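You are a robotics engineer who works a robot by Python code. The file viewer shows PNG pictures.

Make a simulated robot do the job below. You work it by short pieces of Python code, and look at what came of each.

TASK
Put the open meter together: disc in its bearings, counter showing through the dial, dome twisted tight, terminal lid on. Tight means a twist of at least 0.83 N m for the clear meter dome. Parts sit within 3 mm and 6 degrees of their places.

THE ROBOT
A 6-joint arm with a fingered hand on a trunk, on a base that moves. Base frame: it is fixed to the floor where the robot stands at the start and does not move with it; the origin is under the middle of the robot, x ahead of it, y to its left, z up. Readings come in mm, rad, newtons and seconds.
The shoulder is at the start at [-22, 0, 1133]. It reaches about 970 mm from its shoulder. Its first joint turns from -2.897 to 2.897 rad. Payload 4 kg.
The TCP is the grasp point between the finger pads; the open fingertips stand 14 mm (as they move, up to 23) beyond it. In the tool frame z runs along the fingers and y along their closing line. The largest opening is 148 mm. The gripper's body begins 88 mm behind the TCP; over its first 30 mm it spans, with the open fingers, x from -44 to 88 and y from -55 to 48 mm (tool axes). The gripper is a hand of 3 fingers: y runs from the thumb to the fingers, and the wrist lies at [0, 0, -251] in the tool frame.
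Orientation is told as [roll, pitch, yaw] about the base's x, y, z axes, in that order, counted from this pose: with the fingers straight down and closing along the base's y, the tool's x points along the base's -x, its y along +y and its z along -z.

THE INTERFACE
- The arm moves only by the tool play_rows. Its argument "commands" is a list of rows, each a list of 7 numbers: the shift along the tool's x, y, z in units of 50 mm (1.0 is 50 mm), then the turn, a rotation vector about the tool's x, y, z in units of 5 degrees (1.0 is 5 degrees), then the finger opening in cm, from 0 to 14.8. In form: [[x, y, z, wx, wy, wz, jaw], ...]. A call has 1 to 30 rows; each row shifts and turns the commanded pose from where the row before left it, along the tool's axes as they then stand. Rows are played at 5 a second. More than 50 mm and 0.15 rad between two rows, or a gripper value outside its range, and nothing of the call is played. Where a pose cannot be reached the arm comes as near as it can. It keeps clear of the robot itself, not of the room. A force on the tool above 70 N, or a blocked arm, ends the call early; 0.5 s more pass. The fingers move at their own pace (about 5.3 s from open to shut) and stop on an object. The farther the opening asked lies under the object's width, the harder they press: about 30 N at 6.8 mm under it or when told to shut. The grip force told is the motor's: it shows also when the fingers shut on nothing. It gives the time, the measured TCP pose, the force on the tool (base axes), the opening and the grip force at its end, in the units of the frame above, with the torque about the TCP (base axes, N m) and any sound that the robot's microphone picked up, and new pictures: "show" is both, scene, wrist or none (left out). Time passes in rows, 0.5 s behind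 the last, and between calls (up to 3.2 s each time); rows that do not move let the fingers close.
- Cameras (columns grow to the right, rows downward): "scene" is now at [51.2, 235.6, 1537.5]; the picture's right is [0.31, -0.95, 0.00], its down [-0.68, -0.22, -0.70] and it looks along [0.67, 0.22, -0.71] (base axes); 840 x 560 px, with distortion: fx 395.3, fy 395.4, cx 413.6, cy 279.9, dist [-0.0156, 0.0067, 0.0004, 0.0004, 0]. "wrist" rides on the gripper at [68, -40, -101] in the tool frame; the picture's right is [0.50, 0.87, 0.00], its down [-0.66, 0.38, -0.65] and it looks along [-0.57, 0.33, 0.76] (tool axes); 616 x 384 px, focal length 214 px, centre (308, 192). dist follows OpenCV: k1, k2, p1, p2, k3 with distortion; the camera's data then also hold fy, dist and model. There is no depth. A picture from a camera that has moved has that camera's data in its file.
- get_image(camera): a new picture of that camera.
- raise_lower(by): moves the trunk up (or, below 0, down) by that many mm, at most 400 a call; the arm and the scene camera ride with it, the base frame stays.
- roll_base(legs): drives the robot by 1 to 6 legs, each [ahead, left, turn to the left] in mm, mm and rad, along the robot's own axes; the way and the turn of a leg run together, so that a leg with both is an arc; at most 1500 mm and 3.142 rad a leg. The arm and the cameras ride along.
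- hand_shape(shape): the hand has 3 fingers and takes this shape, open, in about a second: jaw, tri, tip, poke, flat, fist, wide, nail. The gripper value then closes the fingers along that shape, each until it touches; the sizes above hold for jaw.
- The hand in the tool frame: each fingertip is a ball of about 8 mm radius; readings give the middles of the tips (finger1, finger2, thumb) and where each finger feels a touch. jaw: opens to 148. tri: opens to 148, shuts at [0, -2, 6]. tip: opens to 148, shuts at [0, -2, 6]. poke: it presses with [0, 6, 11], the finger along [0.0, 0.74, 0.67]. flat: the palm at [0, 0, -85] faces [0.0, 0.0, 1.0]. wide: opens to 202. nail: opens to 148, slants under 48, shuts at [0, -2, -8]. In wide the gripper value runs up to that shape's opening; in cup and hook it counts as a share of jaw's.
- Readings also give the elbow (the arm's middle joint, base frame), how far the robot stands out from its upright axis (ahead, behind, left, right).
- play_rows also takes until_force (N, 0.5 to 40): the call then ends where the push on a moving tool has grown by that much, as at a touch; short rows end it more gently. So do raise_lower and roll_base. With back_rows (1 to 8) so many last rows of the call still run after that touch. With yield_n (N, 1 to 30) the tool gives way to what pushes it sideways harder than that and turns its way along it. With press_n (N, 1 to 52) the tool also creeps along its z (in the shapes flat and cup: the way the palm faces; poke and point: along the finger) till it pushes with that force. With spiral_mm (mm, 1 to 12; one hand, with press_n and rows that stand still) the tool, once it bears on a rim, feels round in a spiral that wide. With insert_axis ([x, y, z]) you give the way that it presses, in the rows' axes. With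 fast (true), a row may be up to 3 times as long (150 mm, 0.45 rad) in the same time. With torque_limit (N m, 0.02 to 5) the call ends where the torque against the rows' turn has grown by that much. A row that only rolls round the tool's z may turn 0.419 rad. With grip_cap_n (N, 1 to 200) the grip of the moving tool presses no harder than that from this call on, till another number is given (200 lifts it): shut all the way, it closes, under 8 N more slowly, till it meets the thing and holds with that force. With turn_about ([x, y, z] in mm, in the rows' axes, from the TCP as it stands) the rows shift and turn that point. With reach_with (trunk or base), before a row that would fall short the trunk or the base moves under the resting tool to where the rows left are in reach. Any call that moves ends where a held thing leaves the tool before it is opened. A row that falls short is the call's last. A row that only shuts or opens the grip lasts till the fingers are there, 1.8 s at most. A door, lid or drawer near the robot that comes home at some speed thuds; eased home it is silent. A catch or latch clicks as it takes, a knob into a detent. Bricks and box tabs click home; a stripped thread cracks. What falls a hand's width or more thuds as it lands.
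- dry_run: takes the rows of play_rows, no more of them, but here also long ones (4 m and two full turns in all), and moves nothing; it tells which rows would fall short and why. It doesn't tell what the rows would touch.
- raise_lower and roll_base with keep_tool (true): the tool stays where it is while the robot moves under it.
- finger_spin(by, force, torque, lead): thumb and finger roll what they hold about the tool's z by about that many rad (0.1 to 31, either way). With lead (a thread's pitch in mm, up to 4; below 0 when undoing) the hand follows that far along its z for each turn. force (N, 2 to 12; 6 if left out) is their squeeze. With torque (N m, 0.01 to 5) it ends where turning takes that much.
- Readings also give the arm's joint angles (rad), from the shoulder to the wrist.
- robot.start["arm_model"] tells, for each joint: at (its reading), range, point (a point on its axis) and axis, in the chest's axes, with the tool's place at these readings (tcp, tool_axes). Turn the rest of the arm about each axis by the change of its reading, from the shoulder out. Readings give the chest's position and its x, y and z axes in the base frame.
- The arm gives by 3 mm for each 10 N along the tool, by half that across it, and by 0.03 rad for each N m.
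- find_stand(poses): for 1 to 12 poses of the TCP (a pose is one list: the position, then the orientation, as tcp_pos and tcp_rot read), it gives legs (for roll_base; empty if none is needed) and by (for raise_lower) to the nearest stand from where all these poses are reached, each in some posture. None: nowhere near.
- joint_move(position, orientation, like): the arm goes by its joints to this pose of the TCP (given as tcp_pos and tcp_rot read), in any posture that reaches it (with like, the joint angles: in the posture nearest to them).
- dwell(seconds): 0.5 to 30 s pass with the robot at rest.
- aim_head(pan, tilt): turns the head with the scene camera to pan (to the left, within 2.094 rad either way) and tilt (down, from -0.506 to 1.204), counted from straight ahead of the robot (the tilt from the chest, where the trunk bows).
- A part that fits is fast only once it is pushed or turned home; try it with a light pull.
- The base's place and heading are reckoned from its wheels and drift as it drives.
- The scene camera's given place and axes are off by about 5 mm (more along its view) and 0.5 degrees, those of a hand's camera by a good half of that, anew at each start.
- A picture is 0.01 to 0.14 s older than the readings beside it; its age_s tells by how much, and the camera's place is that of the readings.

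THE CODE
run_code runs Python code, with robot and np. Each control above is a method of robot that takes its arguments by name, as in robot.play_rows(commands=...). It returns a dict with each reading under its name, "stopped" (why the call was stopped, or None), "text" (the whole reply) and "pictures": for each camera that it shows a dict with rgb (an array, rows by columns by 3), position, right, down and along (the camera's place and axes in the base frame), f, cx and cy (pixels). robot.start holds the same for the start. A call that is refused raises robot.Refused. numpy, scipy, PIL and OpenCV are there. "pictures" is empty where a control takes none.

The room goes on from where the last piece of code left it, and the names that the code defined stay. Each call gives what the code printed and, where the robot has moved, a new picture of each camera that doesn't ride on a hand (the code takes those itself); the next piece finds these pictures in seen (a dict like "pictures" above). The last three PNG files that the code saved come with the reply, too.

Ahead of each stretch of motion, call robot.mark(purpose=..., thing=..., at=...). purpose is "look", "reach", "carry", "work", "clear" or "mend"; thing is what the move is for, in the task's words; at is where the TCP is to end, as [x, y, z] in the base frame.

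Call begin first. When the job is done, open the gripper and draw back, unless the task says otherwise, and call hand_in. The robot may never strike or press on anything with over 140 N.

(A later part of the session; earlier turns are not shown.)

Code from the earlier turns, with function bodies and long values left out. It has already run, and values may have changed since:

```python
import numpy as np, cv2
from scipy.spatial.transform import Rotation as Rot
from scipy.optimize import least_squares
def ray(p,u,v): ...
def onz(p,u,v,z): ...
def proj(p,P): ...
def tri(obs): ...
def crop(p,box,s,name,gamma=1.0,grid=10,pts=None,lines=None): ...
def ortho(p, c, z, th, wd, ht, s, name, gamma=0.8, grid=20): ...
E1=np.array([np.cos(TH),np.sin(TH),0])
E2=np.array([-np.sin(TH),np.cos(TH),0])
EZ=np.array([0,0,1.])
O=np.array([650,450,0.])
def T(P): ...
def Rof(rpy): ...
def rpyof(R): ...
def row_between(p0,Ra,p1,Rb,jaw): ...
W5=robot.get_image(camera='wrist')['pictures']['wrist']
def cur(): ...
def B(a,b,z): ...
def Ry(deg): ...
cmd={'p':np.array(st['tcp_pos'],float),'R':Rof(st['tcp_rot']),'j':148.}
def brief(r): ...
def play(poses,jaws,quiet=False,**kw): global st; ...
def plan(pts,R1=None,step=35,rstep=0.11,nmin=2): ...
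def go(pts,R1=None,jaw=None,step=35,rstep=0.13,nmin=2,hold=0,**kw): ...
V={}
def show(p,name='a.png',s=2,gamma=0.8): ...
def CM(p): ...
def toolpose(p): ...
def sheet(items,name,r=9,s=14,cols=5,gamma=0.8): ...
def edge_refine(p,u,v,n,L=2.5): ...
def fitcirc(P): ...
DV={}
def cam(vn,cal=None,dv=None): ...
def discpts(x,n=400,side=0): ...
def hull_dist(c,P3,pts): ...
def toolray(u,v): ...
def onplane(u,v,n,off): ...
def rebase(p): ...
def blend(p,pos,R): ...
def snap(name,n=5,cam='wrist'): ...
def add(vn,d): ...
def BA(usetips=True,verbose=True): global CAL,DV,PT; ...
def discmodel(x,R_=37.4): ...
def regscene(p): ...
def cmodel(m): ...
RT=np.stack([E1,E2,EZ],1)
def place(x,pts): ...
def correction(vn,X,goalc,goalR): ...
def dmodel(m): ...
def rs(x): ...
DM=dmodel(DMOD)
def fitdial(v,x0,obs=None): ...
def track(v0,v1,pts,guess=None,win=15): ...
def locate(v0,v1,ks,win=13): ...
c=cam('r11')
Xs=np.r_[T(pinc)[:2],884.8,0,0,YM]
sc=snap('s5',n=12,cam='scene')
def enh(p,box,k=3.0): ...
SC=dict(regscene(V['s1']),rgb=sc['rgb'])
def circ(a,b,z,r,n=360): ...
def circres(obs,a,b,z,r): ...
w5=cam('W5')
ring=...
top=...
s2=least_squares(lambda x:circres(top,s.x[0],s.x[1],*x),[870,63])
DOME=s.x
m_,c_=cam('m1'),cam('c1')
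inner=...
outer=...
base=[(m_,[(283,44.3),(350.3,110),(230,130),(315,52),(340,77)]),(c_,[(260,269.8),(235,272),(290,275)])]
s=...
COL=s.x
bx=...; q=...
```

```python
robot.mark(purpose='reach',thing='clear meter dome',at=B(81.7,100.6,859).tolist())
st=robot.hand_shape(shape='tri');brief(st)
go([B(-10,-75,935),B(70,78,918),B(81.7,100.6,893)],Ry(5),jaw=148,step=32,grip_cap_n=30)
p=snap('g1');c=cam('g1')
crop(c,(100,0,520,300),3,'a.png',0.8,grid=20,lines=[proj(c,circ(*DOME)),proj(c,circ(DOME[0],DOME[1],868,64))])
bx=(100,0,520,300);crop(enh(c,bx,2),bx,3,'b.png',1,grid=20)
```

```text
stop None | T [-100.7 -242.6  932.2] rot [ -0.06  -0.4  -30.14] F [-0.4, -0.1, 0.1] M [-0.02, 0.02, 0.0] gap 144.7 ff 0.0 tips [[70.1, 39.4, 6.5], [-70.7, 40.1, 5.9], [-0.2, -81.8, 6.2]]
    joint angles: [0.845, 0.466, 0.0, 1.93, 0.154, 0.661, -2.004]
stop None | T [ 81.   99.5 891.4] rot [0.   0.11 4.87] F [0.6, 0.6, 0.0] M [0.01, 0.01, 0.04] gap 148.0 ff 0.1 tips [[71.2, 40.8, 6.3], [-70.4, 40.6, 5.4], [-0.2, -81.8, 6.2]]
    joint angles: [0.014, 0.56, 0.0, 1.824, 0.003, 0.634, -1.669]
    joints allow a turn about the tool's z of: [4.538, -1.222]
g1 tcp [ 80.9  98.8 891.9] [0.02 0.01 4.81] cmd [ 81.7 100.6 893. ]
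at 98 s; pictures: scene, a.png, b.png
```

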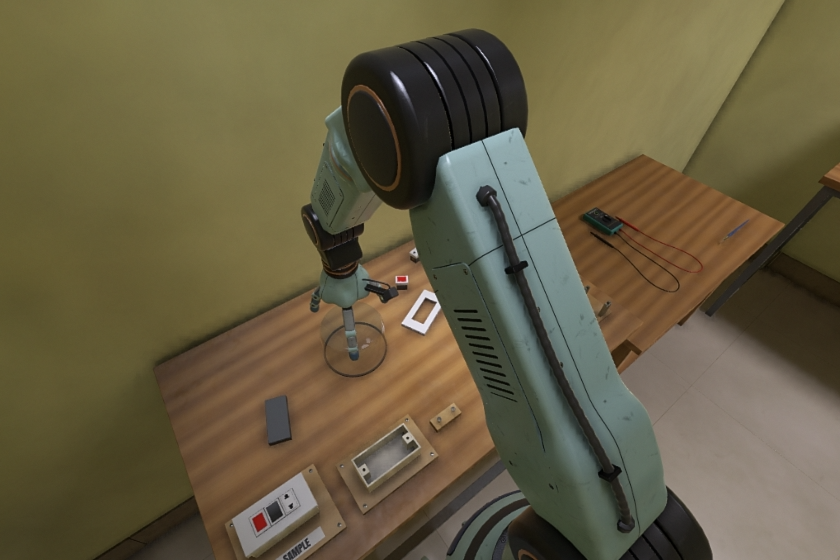

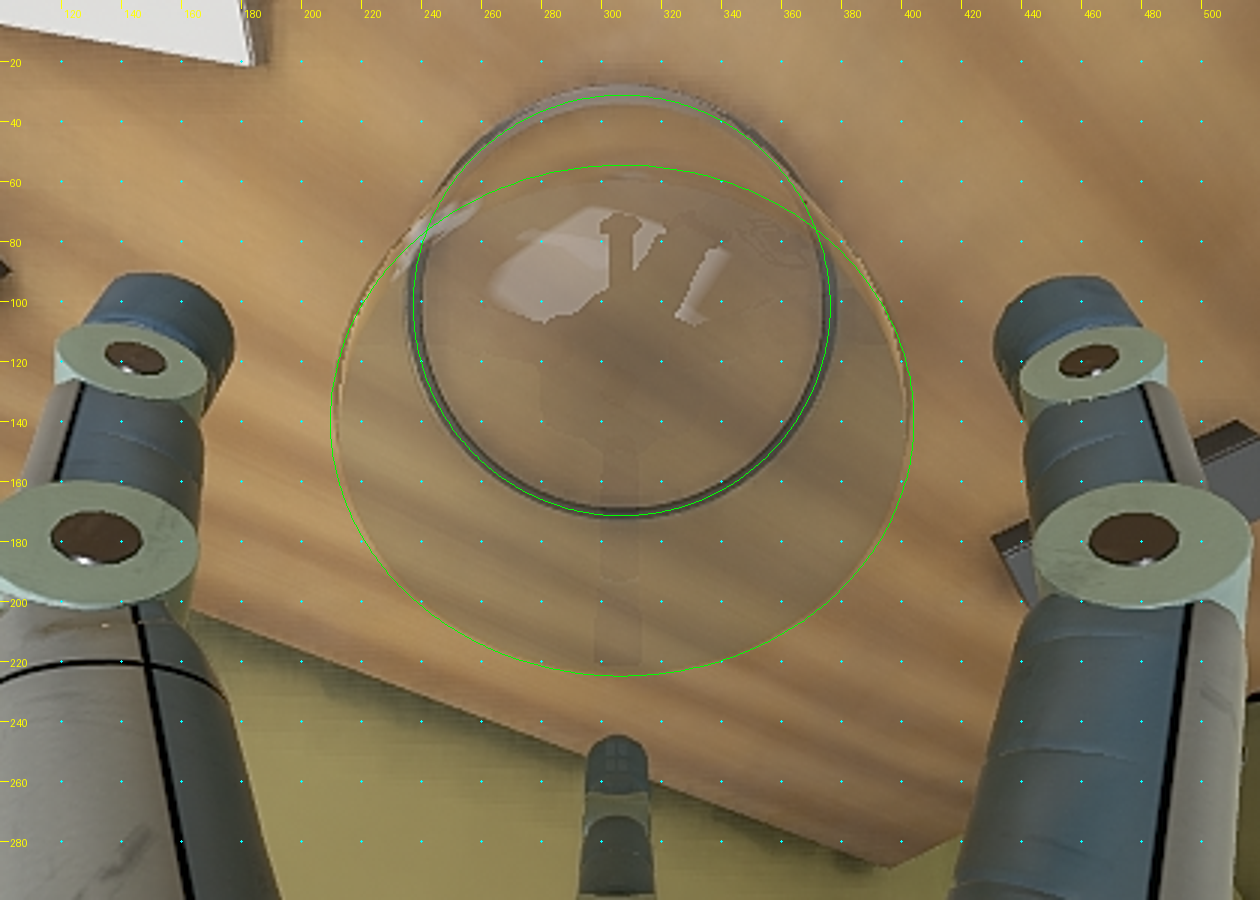

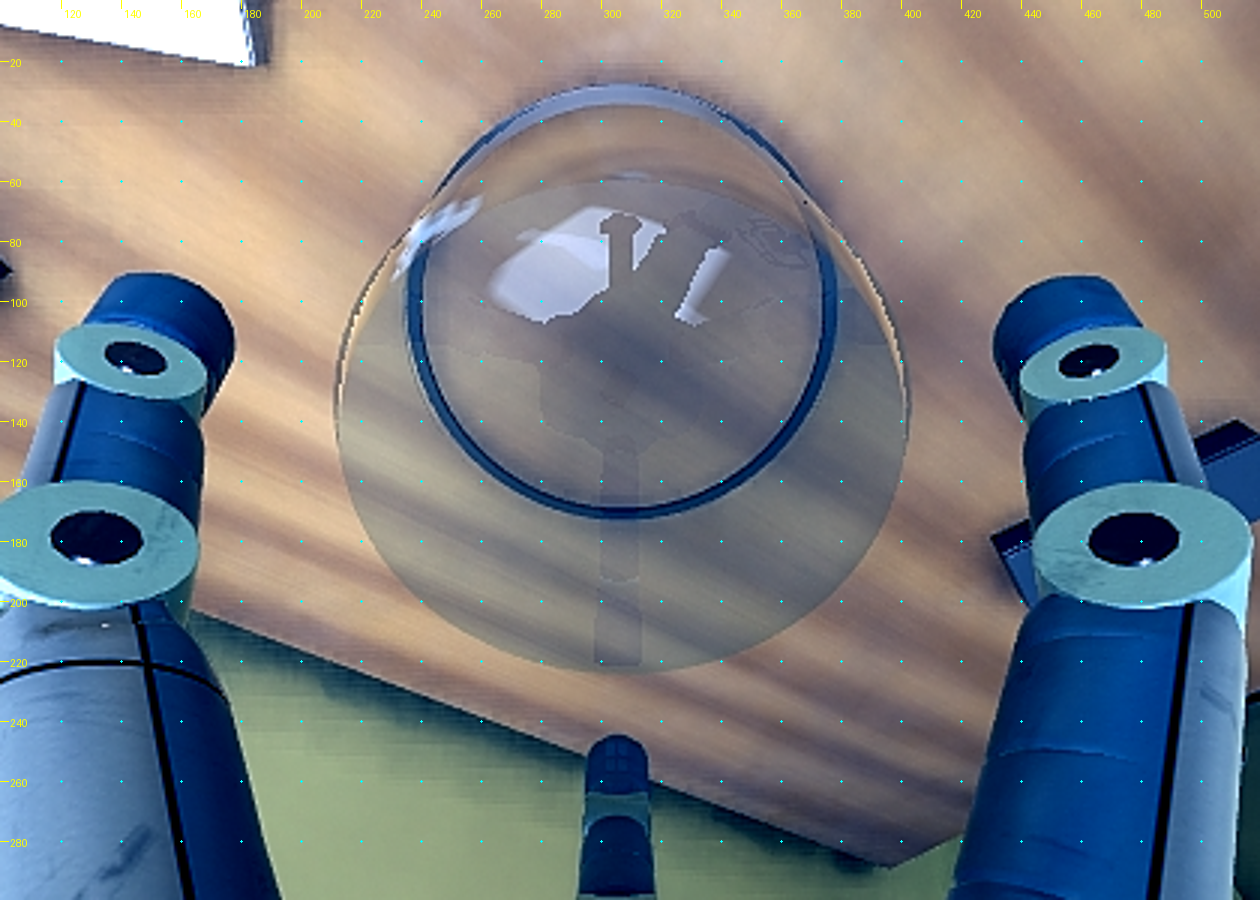

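```python
def ringpts(c,C,Rm,r=67,L=6):
    t=np.radians(np.arange(0,360,4));P_=C+r*(np.cos(t)[:,None]*Rm[:,0]+np.sin(t)[:,None]*Rm[:,1]);uv=proj(c,P_)
    g=np.asarray(c['rgb'],np.float32)[...,0];out=[];s_=np.arange(-L,L+.01,.25)
    for i in range(len(t)):
        tg=uv[(i+1)%len(t)]-uv[i-1];tg/=np.linalg.norm(tg);n=np.array([tg[1],-tg[0]])
        pr=np.mean([cv2.remap(g,(uv[i,0]+s_*n[0]+k*tg[0]).astype(np.float32)[None],(uv[i,1]+s_*n[1]+k*tg[1]).astype(np.float32)[None],cv2.INTER_LINEAR)[0] for k in(-1,0,1)],0)
        bg=min(pr[:4].mean(),pr[-4:].mean());dp=bg-pr.min()
        if dp<30: continue
        wt=np.clip((bg-pr)/dp-0.3,0,0.4);out.append(uv[i]+n*(wt@s_)/wt.sum())
    return np.array(out)
def fitring(c,x0,free,r=67,L=6):
    x=np.array(x0,float)
    for it in range(2):
        Rm=RT@Rot.from_rotvec(np.radians([x[3],x[4],0])).as_matrix()
        uv=ringpts(c,B(*x[:3]),Rm,r,L if it==0 else 5);D=np.array([ray(c,*q)[1] for q in uv])
        def f(y):
            z=x.copy();z[free]=y;n=(RT@Rot.from_rotvec(np.radians([z[3],z[4],0])).as_matrix())[:,2];C=B(*z[:3])
            Q=c['position']+D*(((C-c['position'])@n)/(D@n))[:,None];return np.linalg.norm(Q-C,axis=1)-r
        s=least_squares(f,x[free],loss='soft_l1',f_scale=.3);x[free]=s.x
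    print('ring',x.round(2),'n',len(uv),'rms',s.fun.std().round(2),'in tool',(c['R'].T@(B(*x[:3])-c['tcp'])).round(2));return x,uv
x,uv=fitring(c,[81.7,100.6,783.2,0,0],[0,1,2])
d=B(*x[:3])-c['tcp'];d[2]=0;print(T(d+O))
tg=cmd['p']+d*0.7;tg[2]=855.5
go([tg+EZ*22,tg],step=12)
p=snap('g2');c=cam('g2');x2,uv2=fitring(c,x,[0,1,2])
r=play([(cmd['p'],cmd['R'])]*3,[100]*3,grip_cap_n=25)
p=snap('g3');c=cam('g3');x3,uv3=fitring(c,x,[0,1,2])
crop(c,(100,0,520,300),3,'a.png',0.8,grid=20,pts=uv3)
```

```text
ring [ 80.54 100.13 783.22   0.     0.  ] n 70 rms 0.36 in tool [  0.27   1.28 108.7 ]
[-0.4  1.3  0. ]
stop None | T [ 80.5 101.8 855.2] rot [ 0.11 -0.17  4.7 ] F [-1.0, 0.3, 0.2] M [-0.04, 0.01, 0.03] gap 148.0 ff 0.2 tips [[71.2, 40.8, 6.3], [-70.4, 40.6, 5.4], [-0.2, -81.8, 6.2]]
    joint angles: [0.012, 0.634, 0.0, 1.824, 0.005, 0.559, -1.667]
    joints allow a turn about the tool's z of: [4.538, -1.222]
g2 tcp [ 80.6 101.2 855.2] [ 0.1  -0.16  4.71] cmd [ 81.4 101.5 855.5]
ring [ 80.77 101.52 783.12   0.     0.  ] n 69 rms 0.39 in tool [ 0.02  0.18 72.09]
stop None | T [ 80.5 100.6 855.4] rot [-0.23 -0.11  4.7 ] F [1.1, 0.9, 1.4] M [-0.06, -0.01, 0.0] gap 131.1 ff 25.0 tips [[62.4, 34.8, 6.7], [-61.9, 34.2, 7.3], [0.7, -71.6, 6.9]]
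    mean force: [0.17, 0.37, 0.7]
    touch: [[57.8, 33.4, 7.6], [-57.7, 32.8, 6.4], [1.0, -66.5, 1.8]]
    joint angles: [0.012, 0.632, 0.0, 1.824, 0.002, 0.56, -1.662]
    joints allow a turn about the tool's z of: [4.538, -1.222]
g3 tcp [ 80.7 100.7 855.9] [-0.15 -0.17  4.69] cmd [ 81.4 101.5 855.5]
ring [ 80.18 100.67 783.23   0.     0.  ] n 68 rms 0.36 in tool [ 0.76  0.25 72.64]
at 101 s; pictures: scene, a.png
```

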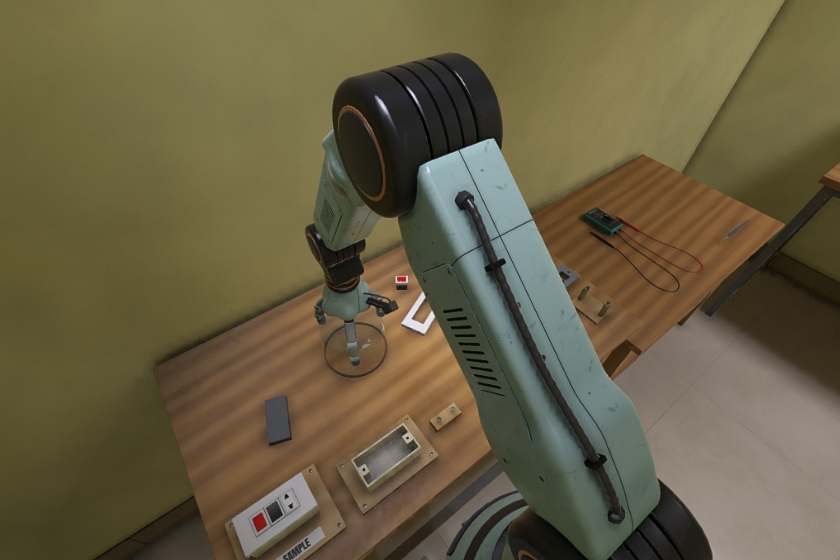

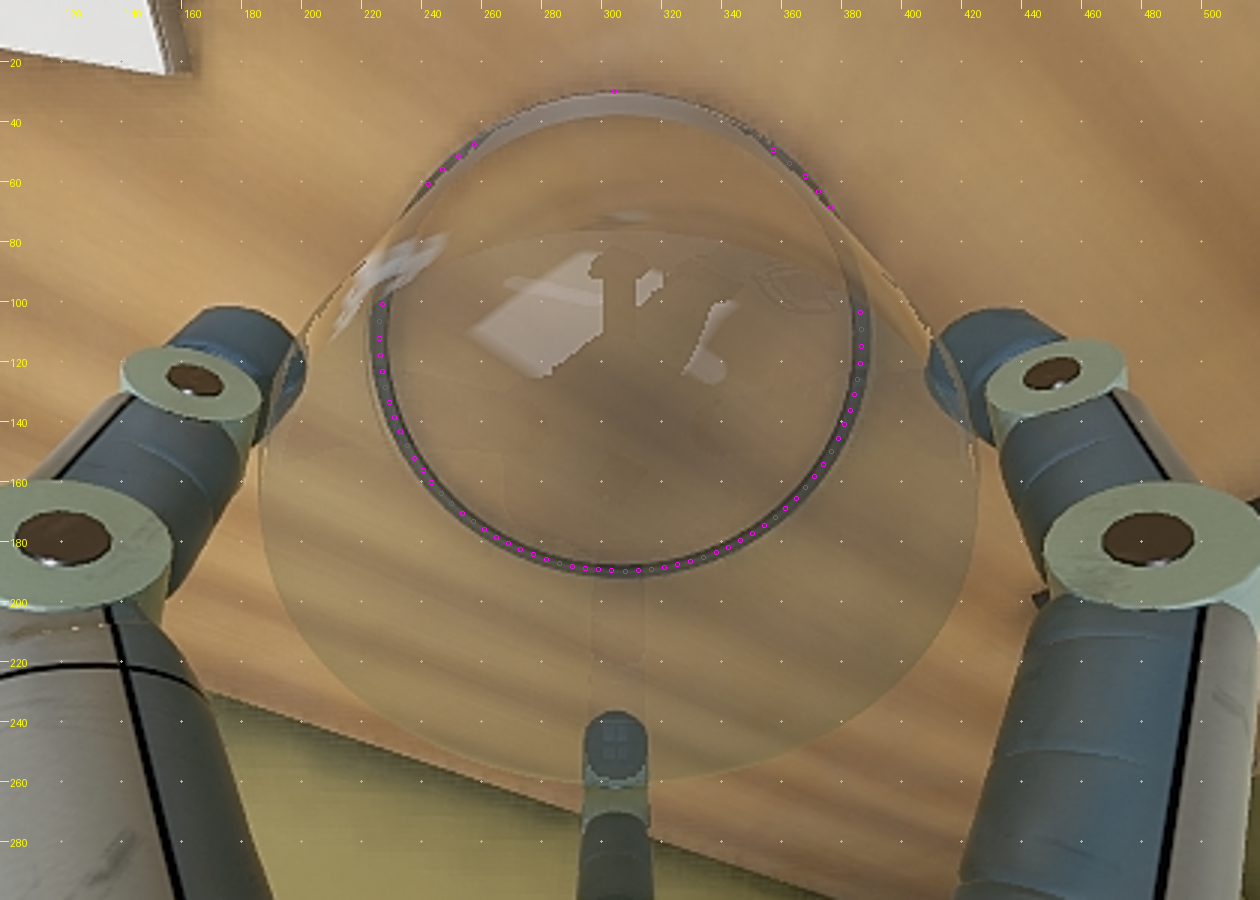

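```python
robot.mark(purpose='carry',thing='clear meter dome',at=B(-85,-247.5,887).tolist())
go([cmd['p']+EZ*25,B(60,55,955),B(5,-60,990),B(-68,-210,994),B(-85,-247.5,981)],Ry(5),step=26)
p=snap('g4');c=cam('g4')
x4,uv4=fitring(c,np.r_[T(c['tcp']+c['R']@np.array([0.5,0.2,72.6])),0,0],[0,1,2])
crop(c,(60,0,560,300),3,'a.png',0.8,grid=20,pts=list(uv4)+list(proj(c,[PT[k] for k in ('t1','t4','t5','t8','pinL','pinR','b_fl','b_fr','cA','cB','red','green','ghole')])))
```

```text
stop None | T [ -87.6 -246.4  982.4] rot [ 0.11 -0.11  4.7 ] F [0.2, 0.0, -0.5] M [-0.02, -0.04, -0.01] gap 131.1 ff 25.2 tips [[62.4, 34.8, 6.7], [-61.9, 34.2, 7.3], [0.7, -71.6, 6.9]]
    touch: [[57.9, 33.1, 6.8], [-58.1, 32.3, 7.0], [0.7, -66.4, 2.3]]
    joint angles: [0.841, 0.405, 0.0, 1.85, 0.133, 0.808, -2.58]
    joints allow a turn about the tool's z of: [5.585, -0.349]
g4 tcp [ -88.1 -246.9  982.3] [ 0.1  -0.17  4.68] cmd [ -85.  -247.5  981. ]
ring [ -87.95 -245.8   908.87    0.      0.  ] n 70 rms 0.27 in tool [-0.01  0.97 73.4 ]
at 106 s; pictures: scene, a.png
```

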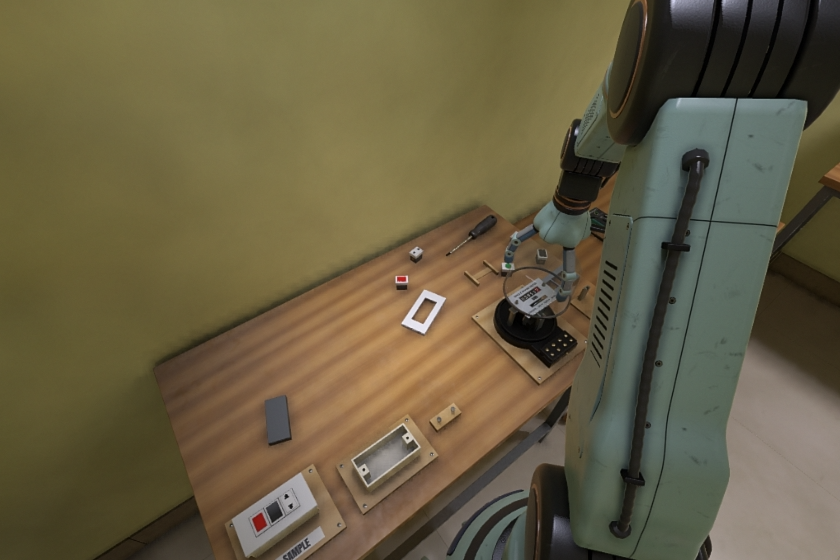

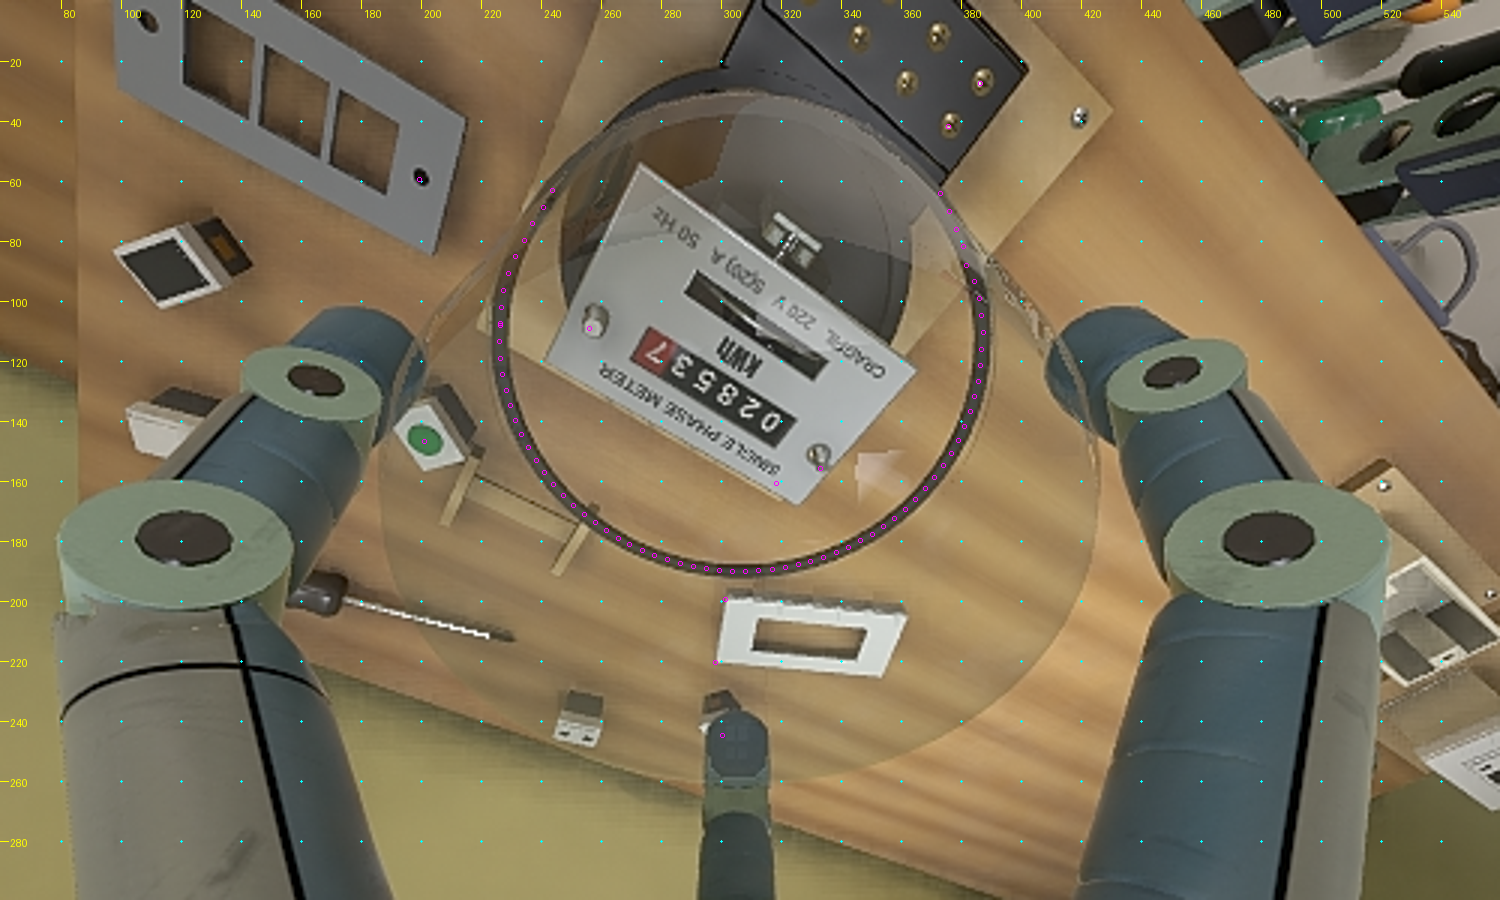

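```python
d=B(-85,-247.5,0)-B(x4[0],x4[1],0);d=d*0.8
tg=cmd['p']+d;tg[2]=897.5
go([np.r_[tg[:2],968],tg],Rot.from_rotvec(np.radians([-.1,.15,0])).as_matrix()@cmd['R'],step=12,until_force=4)
p=snap('g5');c=cam('g5')
DP=dict(zip(DM,place(np.r_[Xs[:2],885.5,Xs[3:]],list(DM.values()))))
ks=['t4','t8','pinL','pinR','green','ghole','gc','np_l','np_r','cB','s_fl']
G={k:tuple(proj(c,PT[k])[0].round(1)) for k in ks}
sheet([(k,c,*G[k]) for k in ks],'b.png',r=9,s=14,cols=4,gamma=0.65)
Cr=c['tcp']+c['R']@np.array([0,0.97,73.4]);print(T(Cr))
crop(c,(130,0,480,290),4,'a.png',0.6,grid=20,pts=uv4)
```

```text
stop None | T [ -83.9 -248.5  895.9] rot [ 0.11 -0.11  4.7 ] F [0.0, 0.0, -1.7] M [0.0, -0.03, -0.05] gap 131.1 ff 24.8 tips [[62.4, 34.8, 6.7], [-61.9, 34.2, 7.3], [0.7, -71.6, 6.9]]
    touch: [[57.8, 32.7, 7.1], [-57.5, 33.1, 6.9], [0.7, -65.3, 1.9]]
    joint angles: [0.822, 0.567, 0.0, 1.871, 0.161, 0.625, -2.599]
    joints allow a turn about the tool's z of: [5.585, -0.349]
g5 tcp [ -84.1 -248.9  896.4] [ 0.09 -0.12  4.71] cmd [ -82.6 -248.9  897.5]
[ -84.  -247.8  823. ]
at 109 s; pictures: scene, b.png, a.png
```

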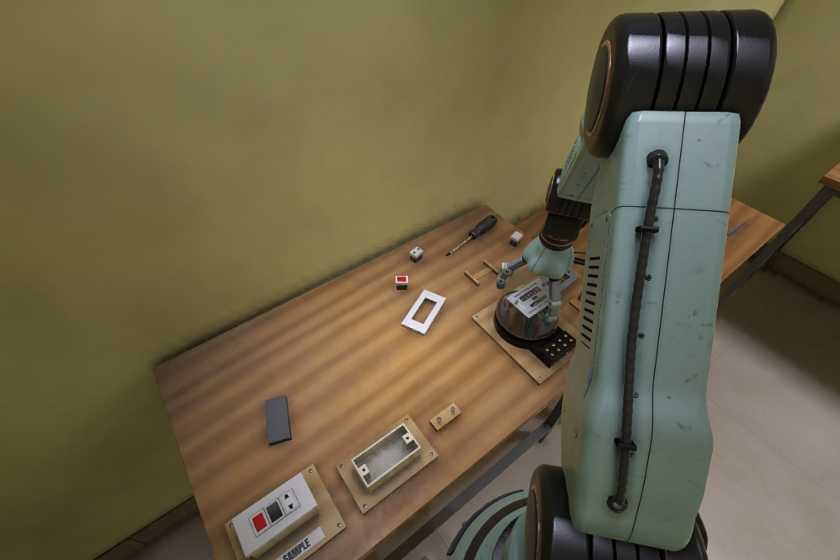

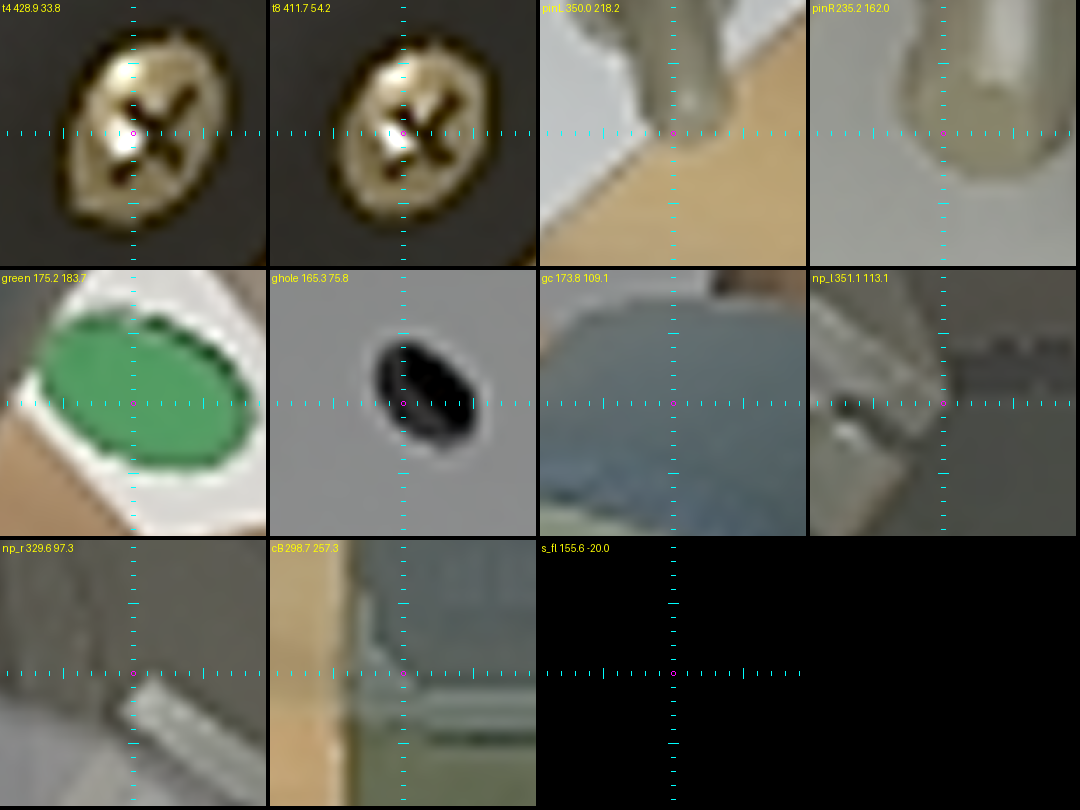

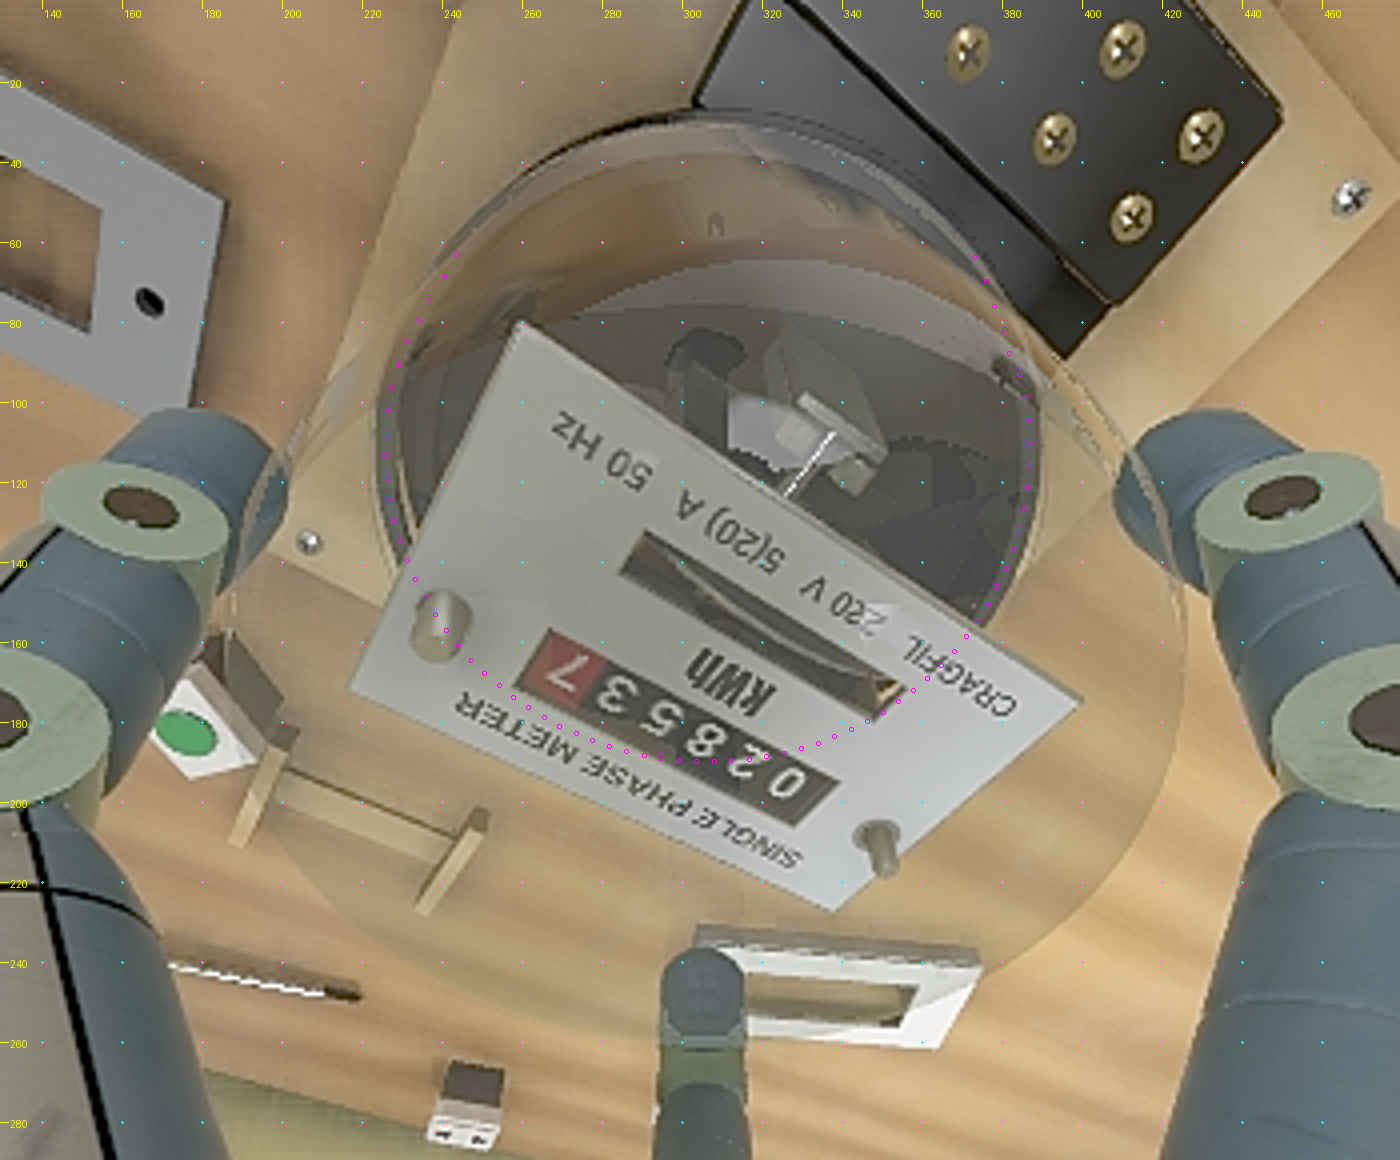

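```python
D_={'t4':(1.0,-.2),'t8':(.8,-.2),'pinL':(1.0,-1.3),'green':(.9,-.9),'ghole':(1.6,-.7),'np_l':(.5,0),'np_r':(1.2,0)}
add('g5',{k:(G[k][0]+d[0],G[k][1]+d[1]) for k,d in D_.items()});add('g5',{'b_fr':(207,134.7)})
BA(verbose=False);c=cam('g5');print(DV['g5'])
m_,c_=cam('m1'),cam('c1')
for L_ in (inner,outer,base): L_[0]=(m_,L_[0][1]);L_[1]=(c_,L_[1][1])
s=least_squares(lambda x:np.r_[circres(inner,x[0],x[1],x[2],x[3]),circres(outer,x[0],x[1],x[2],x[4]),circres(base,x[0],x[1],x[5],x[6])],COL);COL=s.x;print(COL.round(1))
x4,uv4=fitring(cam('g4'),x4,[0,1,2]);cin=cam('g4')['R'].T@(B(*x4[:3])-cam('g4')['tcp'])
Cr=c['tcp']+c['R']@cin;print(T(Cr))
d=B(*COL[:3])-Cr;d[2]=0;print(T(d+O))
p0=cmd['p']+d
r=play([(p0-EZ*z,cmd['R']) for z in (0,0.5,1.5,3,4.5,6,7.5,9,10.5,12,13)],[100]*11,until_force=5)
p=snap('g6');c=cam('g6')
crop(c,(130,0,480,290),4,'a.png',0.6,grid=20,pts=uv4)
```

```text
cal [ 2.31 -0.22  1.48 -3.86  4.12 -1.63  8.27] sd [0.35 0.32 0.94 1.13 1.17 0.95 0.31] cost 128.8 464
  big ('j_nr', 'c4') [-0.01 -0.72]
  big ('gc', 'c8') [0.02 0.71]
  big ('k_fr', 'e5') [-0.9   0.13]
[ 0.40980632 -0.20295152  0.79185596  0.25081434 -1.03537053  0.42328061]
[ -85.3 -247.5  817.9   61.    64.4  809.9   69.6]
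ring [ -87.96 -245.95  908.94    0.      0.  ] n 70 rms 0.27 in tool [ 0.01  0.82 73.32]
[ -83.7 -248.3  823.9]
[-1.6  0.8  0. ]
stop stopped in row 11: the force on the tool changed by as much as was asked; the commanded pose now lies on the row's line, as far along as the tool got | T [ -84.9 -248.9  887.6] rot [ 0.   -0.11  4.76] F [-0.3, 3.3, 1.0] M [-0.11, -0.04, -0.02] gap 131.1 ff 24.9 tips [[62.2, 35.8, 7.6], [-61.6, 36.3, 7.1], [0.7, -71.6, 6.9]]
    touch: [[56.4, 33.2, 7.5], [-58.0, 34.7, 7.7], [1.0, -66.2, 2.9]]
    joint angles: [0.82, 0.581, 0.0, 1.881, 0.164, 0.599, -2.602]
    joints allow a turn about the tool's z of: [5.585, -0.349]
    stopped in row 11: the force on the tool changed by as much as was asked; the commanded pose now lies on the row's line, as far along as the tool got
g6 tcp [ -84.8 -248.4  887.8] [-0.03 -0.12  4.78] cmd [ -84.9 -248.9  887.6]
at 112 s; pictures: scene, a.png
```

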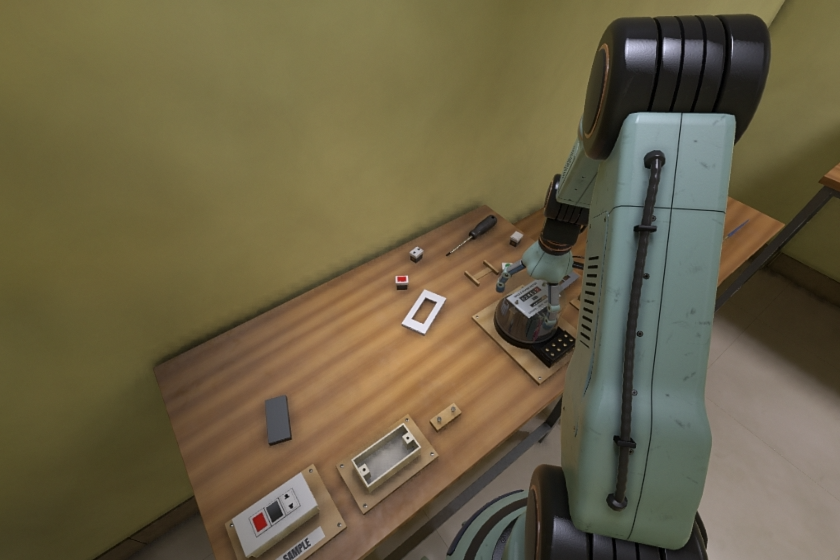

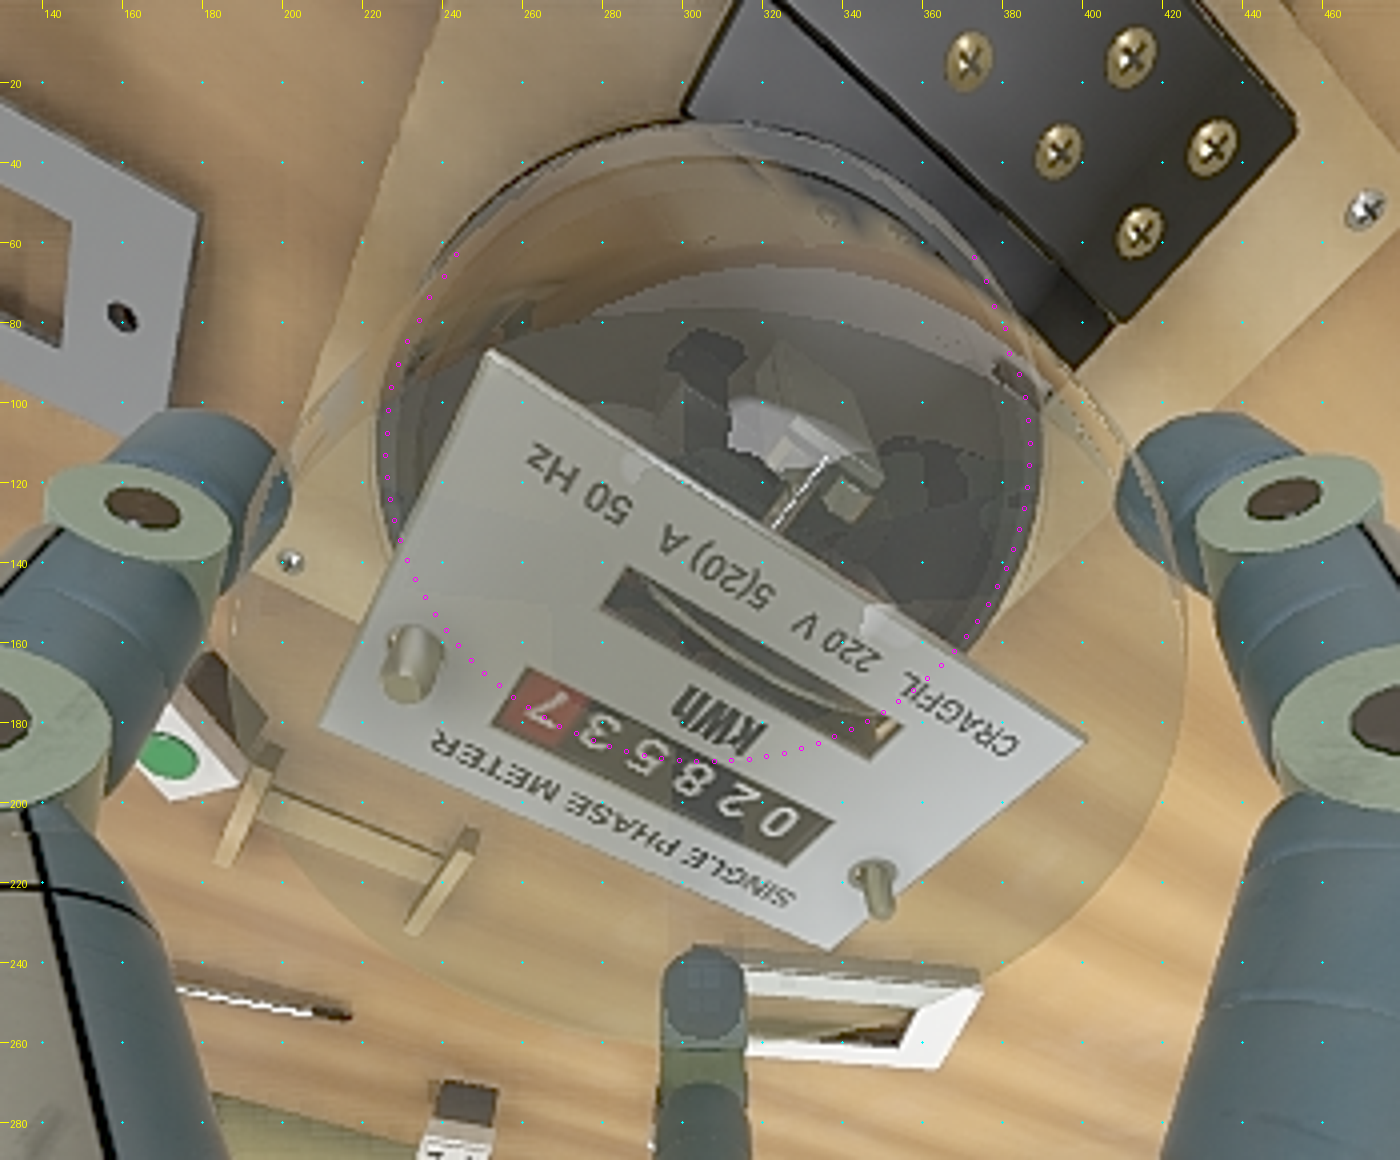

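```python
robot.mark(purpose='work',thing='clear meter dome',at=B(-85,-247.8,885.5).tolist())
p0=cmd['p']+np.array([0,0.8,0]);Rs_=cmd['R'].copy()
def turnrows(angs,p0=None):
    p0=cmd['p'] if p0 is None else p0
    return [(p0,Rot.from_euler('z',-a).as_matrix()@cmd['R']) for a in angs]
r=play(turnrows(np.cumsum([0.03,0.08]+[0.13]*22),p0),[100]*24,press_n=4,torque_limit=0.4,grip_cap_n=14)
p=snap('g7');c=cam('g7');show(c)
```

```text
stop stopped in row 13: the torque grew by the amount asked; the commanded pose is now the measured one | T [ -85.4 -246.8  886.6] rot [  0.06  -0.23 -71.45] F [-0.9, 2.6, -0.2] M [0.02, 0.02, -0.21] gap 132.9 ff 14.7 tips [[60.8, 37.3, 7.3], [-64.2, 32.8, 7.4], [0.2, -71.9, 7.9]]
    touch: [[56.1, 35.1, 7.4], [-58.6, 31.6, 7.0], [0.8, -65.8, 0.2]]
    joint angles: [0.819, 0.581, 0.0, 1.885, 0.161, 0.592, -1.269]
    joints allow a turn about the tool's z of: [4.189, -1.745]
    stopped in row 13: the torque grew by the amount asked; the commanded pose is now the measured one
g7 tcp [ -85.3 -246.6  886.6] [  0.05  -0.26 -71.44] cmd [ -85.4 -246.8  886.6]
at 115 s; pictures: scene, a.png
```

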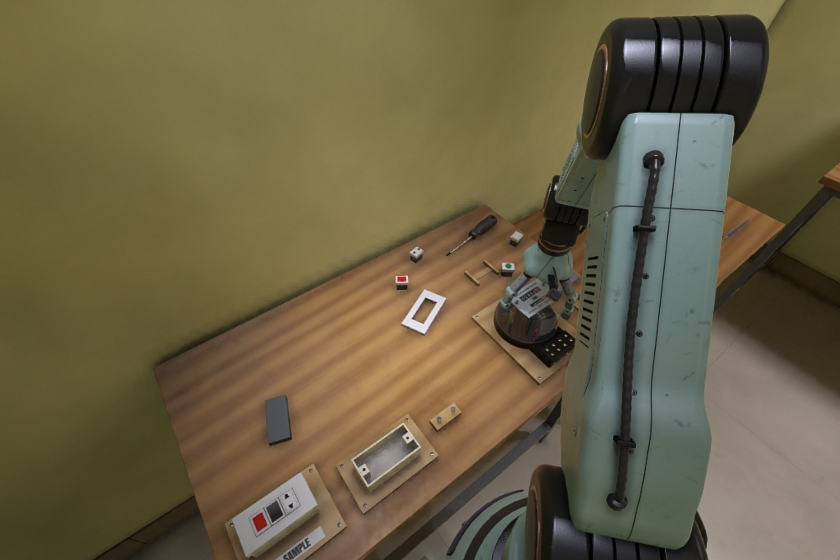

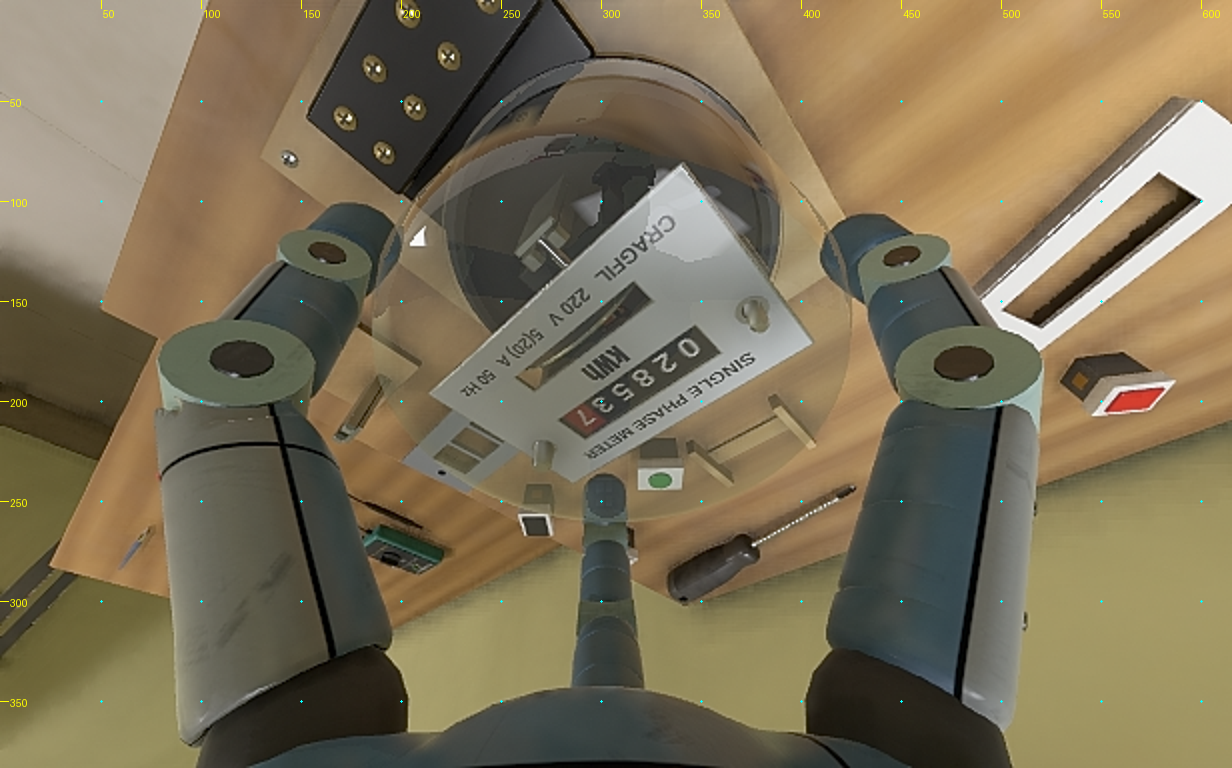

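```python
r=play(turnrows(np.cumsum([0.03]*8),cmd['p']+np.array([-0.1,0.4,-0.5])),[100]*8,torque_limit=1.25,grip_cap_n=25)
```

```text
stop None | T [ -85.4 -247.6  887. ] rot [  0.06  -0.4  -83.37] F [1.6, -3.4, -0.8] M [-0.04, -0.08, 0.91] gap 131.8 ff 24.7 tips [[63.3, 34.8, 6.8], [-59.9, 34.8, 8.4], [0.5, -71.0, 7.3]]
    touch: [[59.3, 33.2, 7.1], [-56.6, 32.8, 8.0], [0.9, -66.3, 1.7]]
    joint angles: [0.819, 0.581, 0.0, 1.885, 0.161, 0.588, -1.061]
    joints allow a turn about the tool's z of: [4.014, -1.92]
at 118 s; pictures: scene
```

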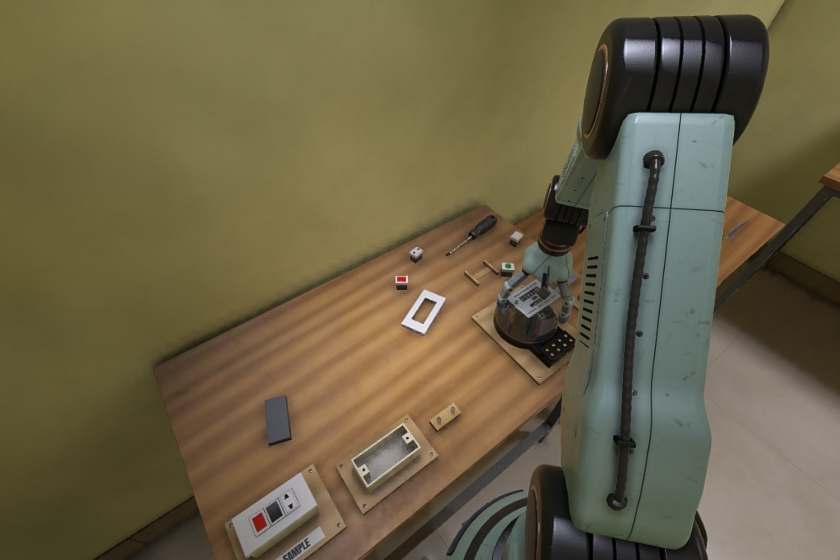

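```python
r=play(turnrows([0.025,0.05,0.075,0.075,0.075],cmd['p']+np.array([0.2,-0.4,-0.3])),[100]*5,torque_limit=0.45)
```

```text
stop stopped in row 4: the torque grew by the amount asked; the commanded pose is now the measured one | T [ -85.5 -247.6  886.9] rot [  0.29  -0.34 -85.49] F [-0.1, 0.5, -0.2] M [0.04, 0.02, 1.09] gap 131.5 ff 25.2 tips [[63.3, 34.8, 6.8], [-59.9, 34.8, 8.4], [0.5, -71.0, 7.3]]
    touch: [[59.2, 32.9, 6.7], [-56.0, 32.2, 8.0], [0.7, -65.7, 2.1]]
    joint angles: [0.819, 0.583, 0.0, 1.885, 0.162, 0.588, -1.026]
    joints allow a turn about the tool's z of: [4.014, -1.92]
    stopped in row 4: the torque grew by the amount asked; the commanded pose is now the measured one
at 120 s; pictures: scene
```

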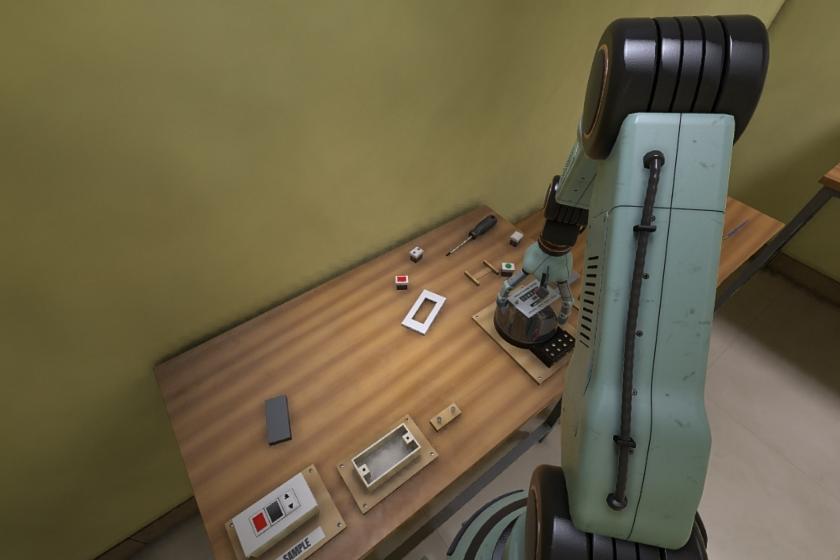

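```python
p=snap('g8')
p0=cmd['p'].copy();Rb=Rot.from_euler('z',0.03).as_matrix()@cmd['R']
r=play([(p0+EZ*z,Rb) for z in (1,2,3,3,3)],[100]*5,until_force=8)
p=snap('g9');c=cam('g9')
crop(c,(130,0,480,290),4,'a.png',0.6,grid=20,pts=uv4)
```

```text
g8 tcp [ -85.3 -247.8  887.1] [  0.26  -0.39 -85.5 ] cmd [ -85.5 -247.6  886.9]
stop None | T [ -85.7 -247.5  887.3] rot [  0.06  -0.29 -84.91] F [0.5, 2.2, -8.0] M [-0.03, -0.02, 0.63] gap 131.5 ff 25.2 tips [[63.4, 36.7, 7.1], [-61.1, 35.2, 8.9], [0.5, -71.0, 7.3]]
    mean force: [-0.8, 2.66, -8.72]
    touch: [[58.8, 33.4, 7.9], [-57.2, 32.6, 7.2], [1.0, -65.9, 1.6]]
    joint angles: [0.82, 0.581, 0.0, 1.885, 0.162, 0.59, -1.037]
    joints allow a turn about the tool's z of: [4.014, -1.92]
g9 tcp [ -85.5 -247.7  887. ] [  0.07  -0.34 -84.93] cmd [ -85.5 -247.6  889.9]
at 121 s; pictures: scene, a.png
```

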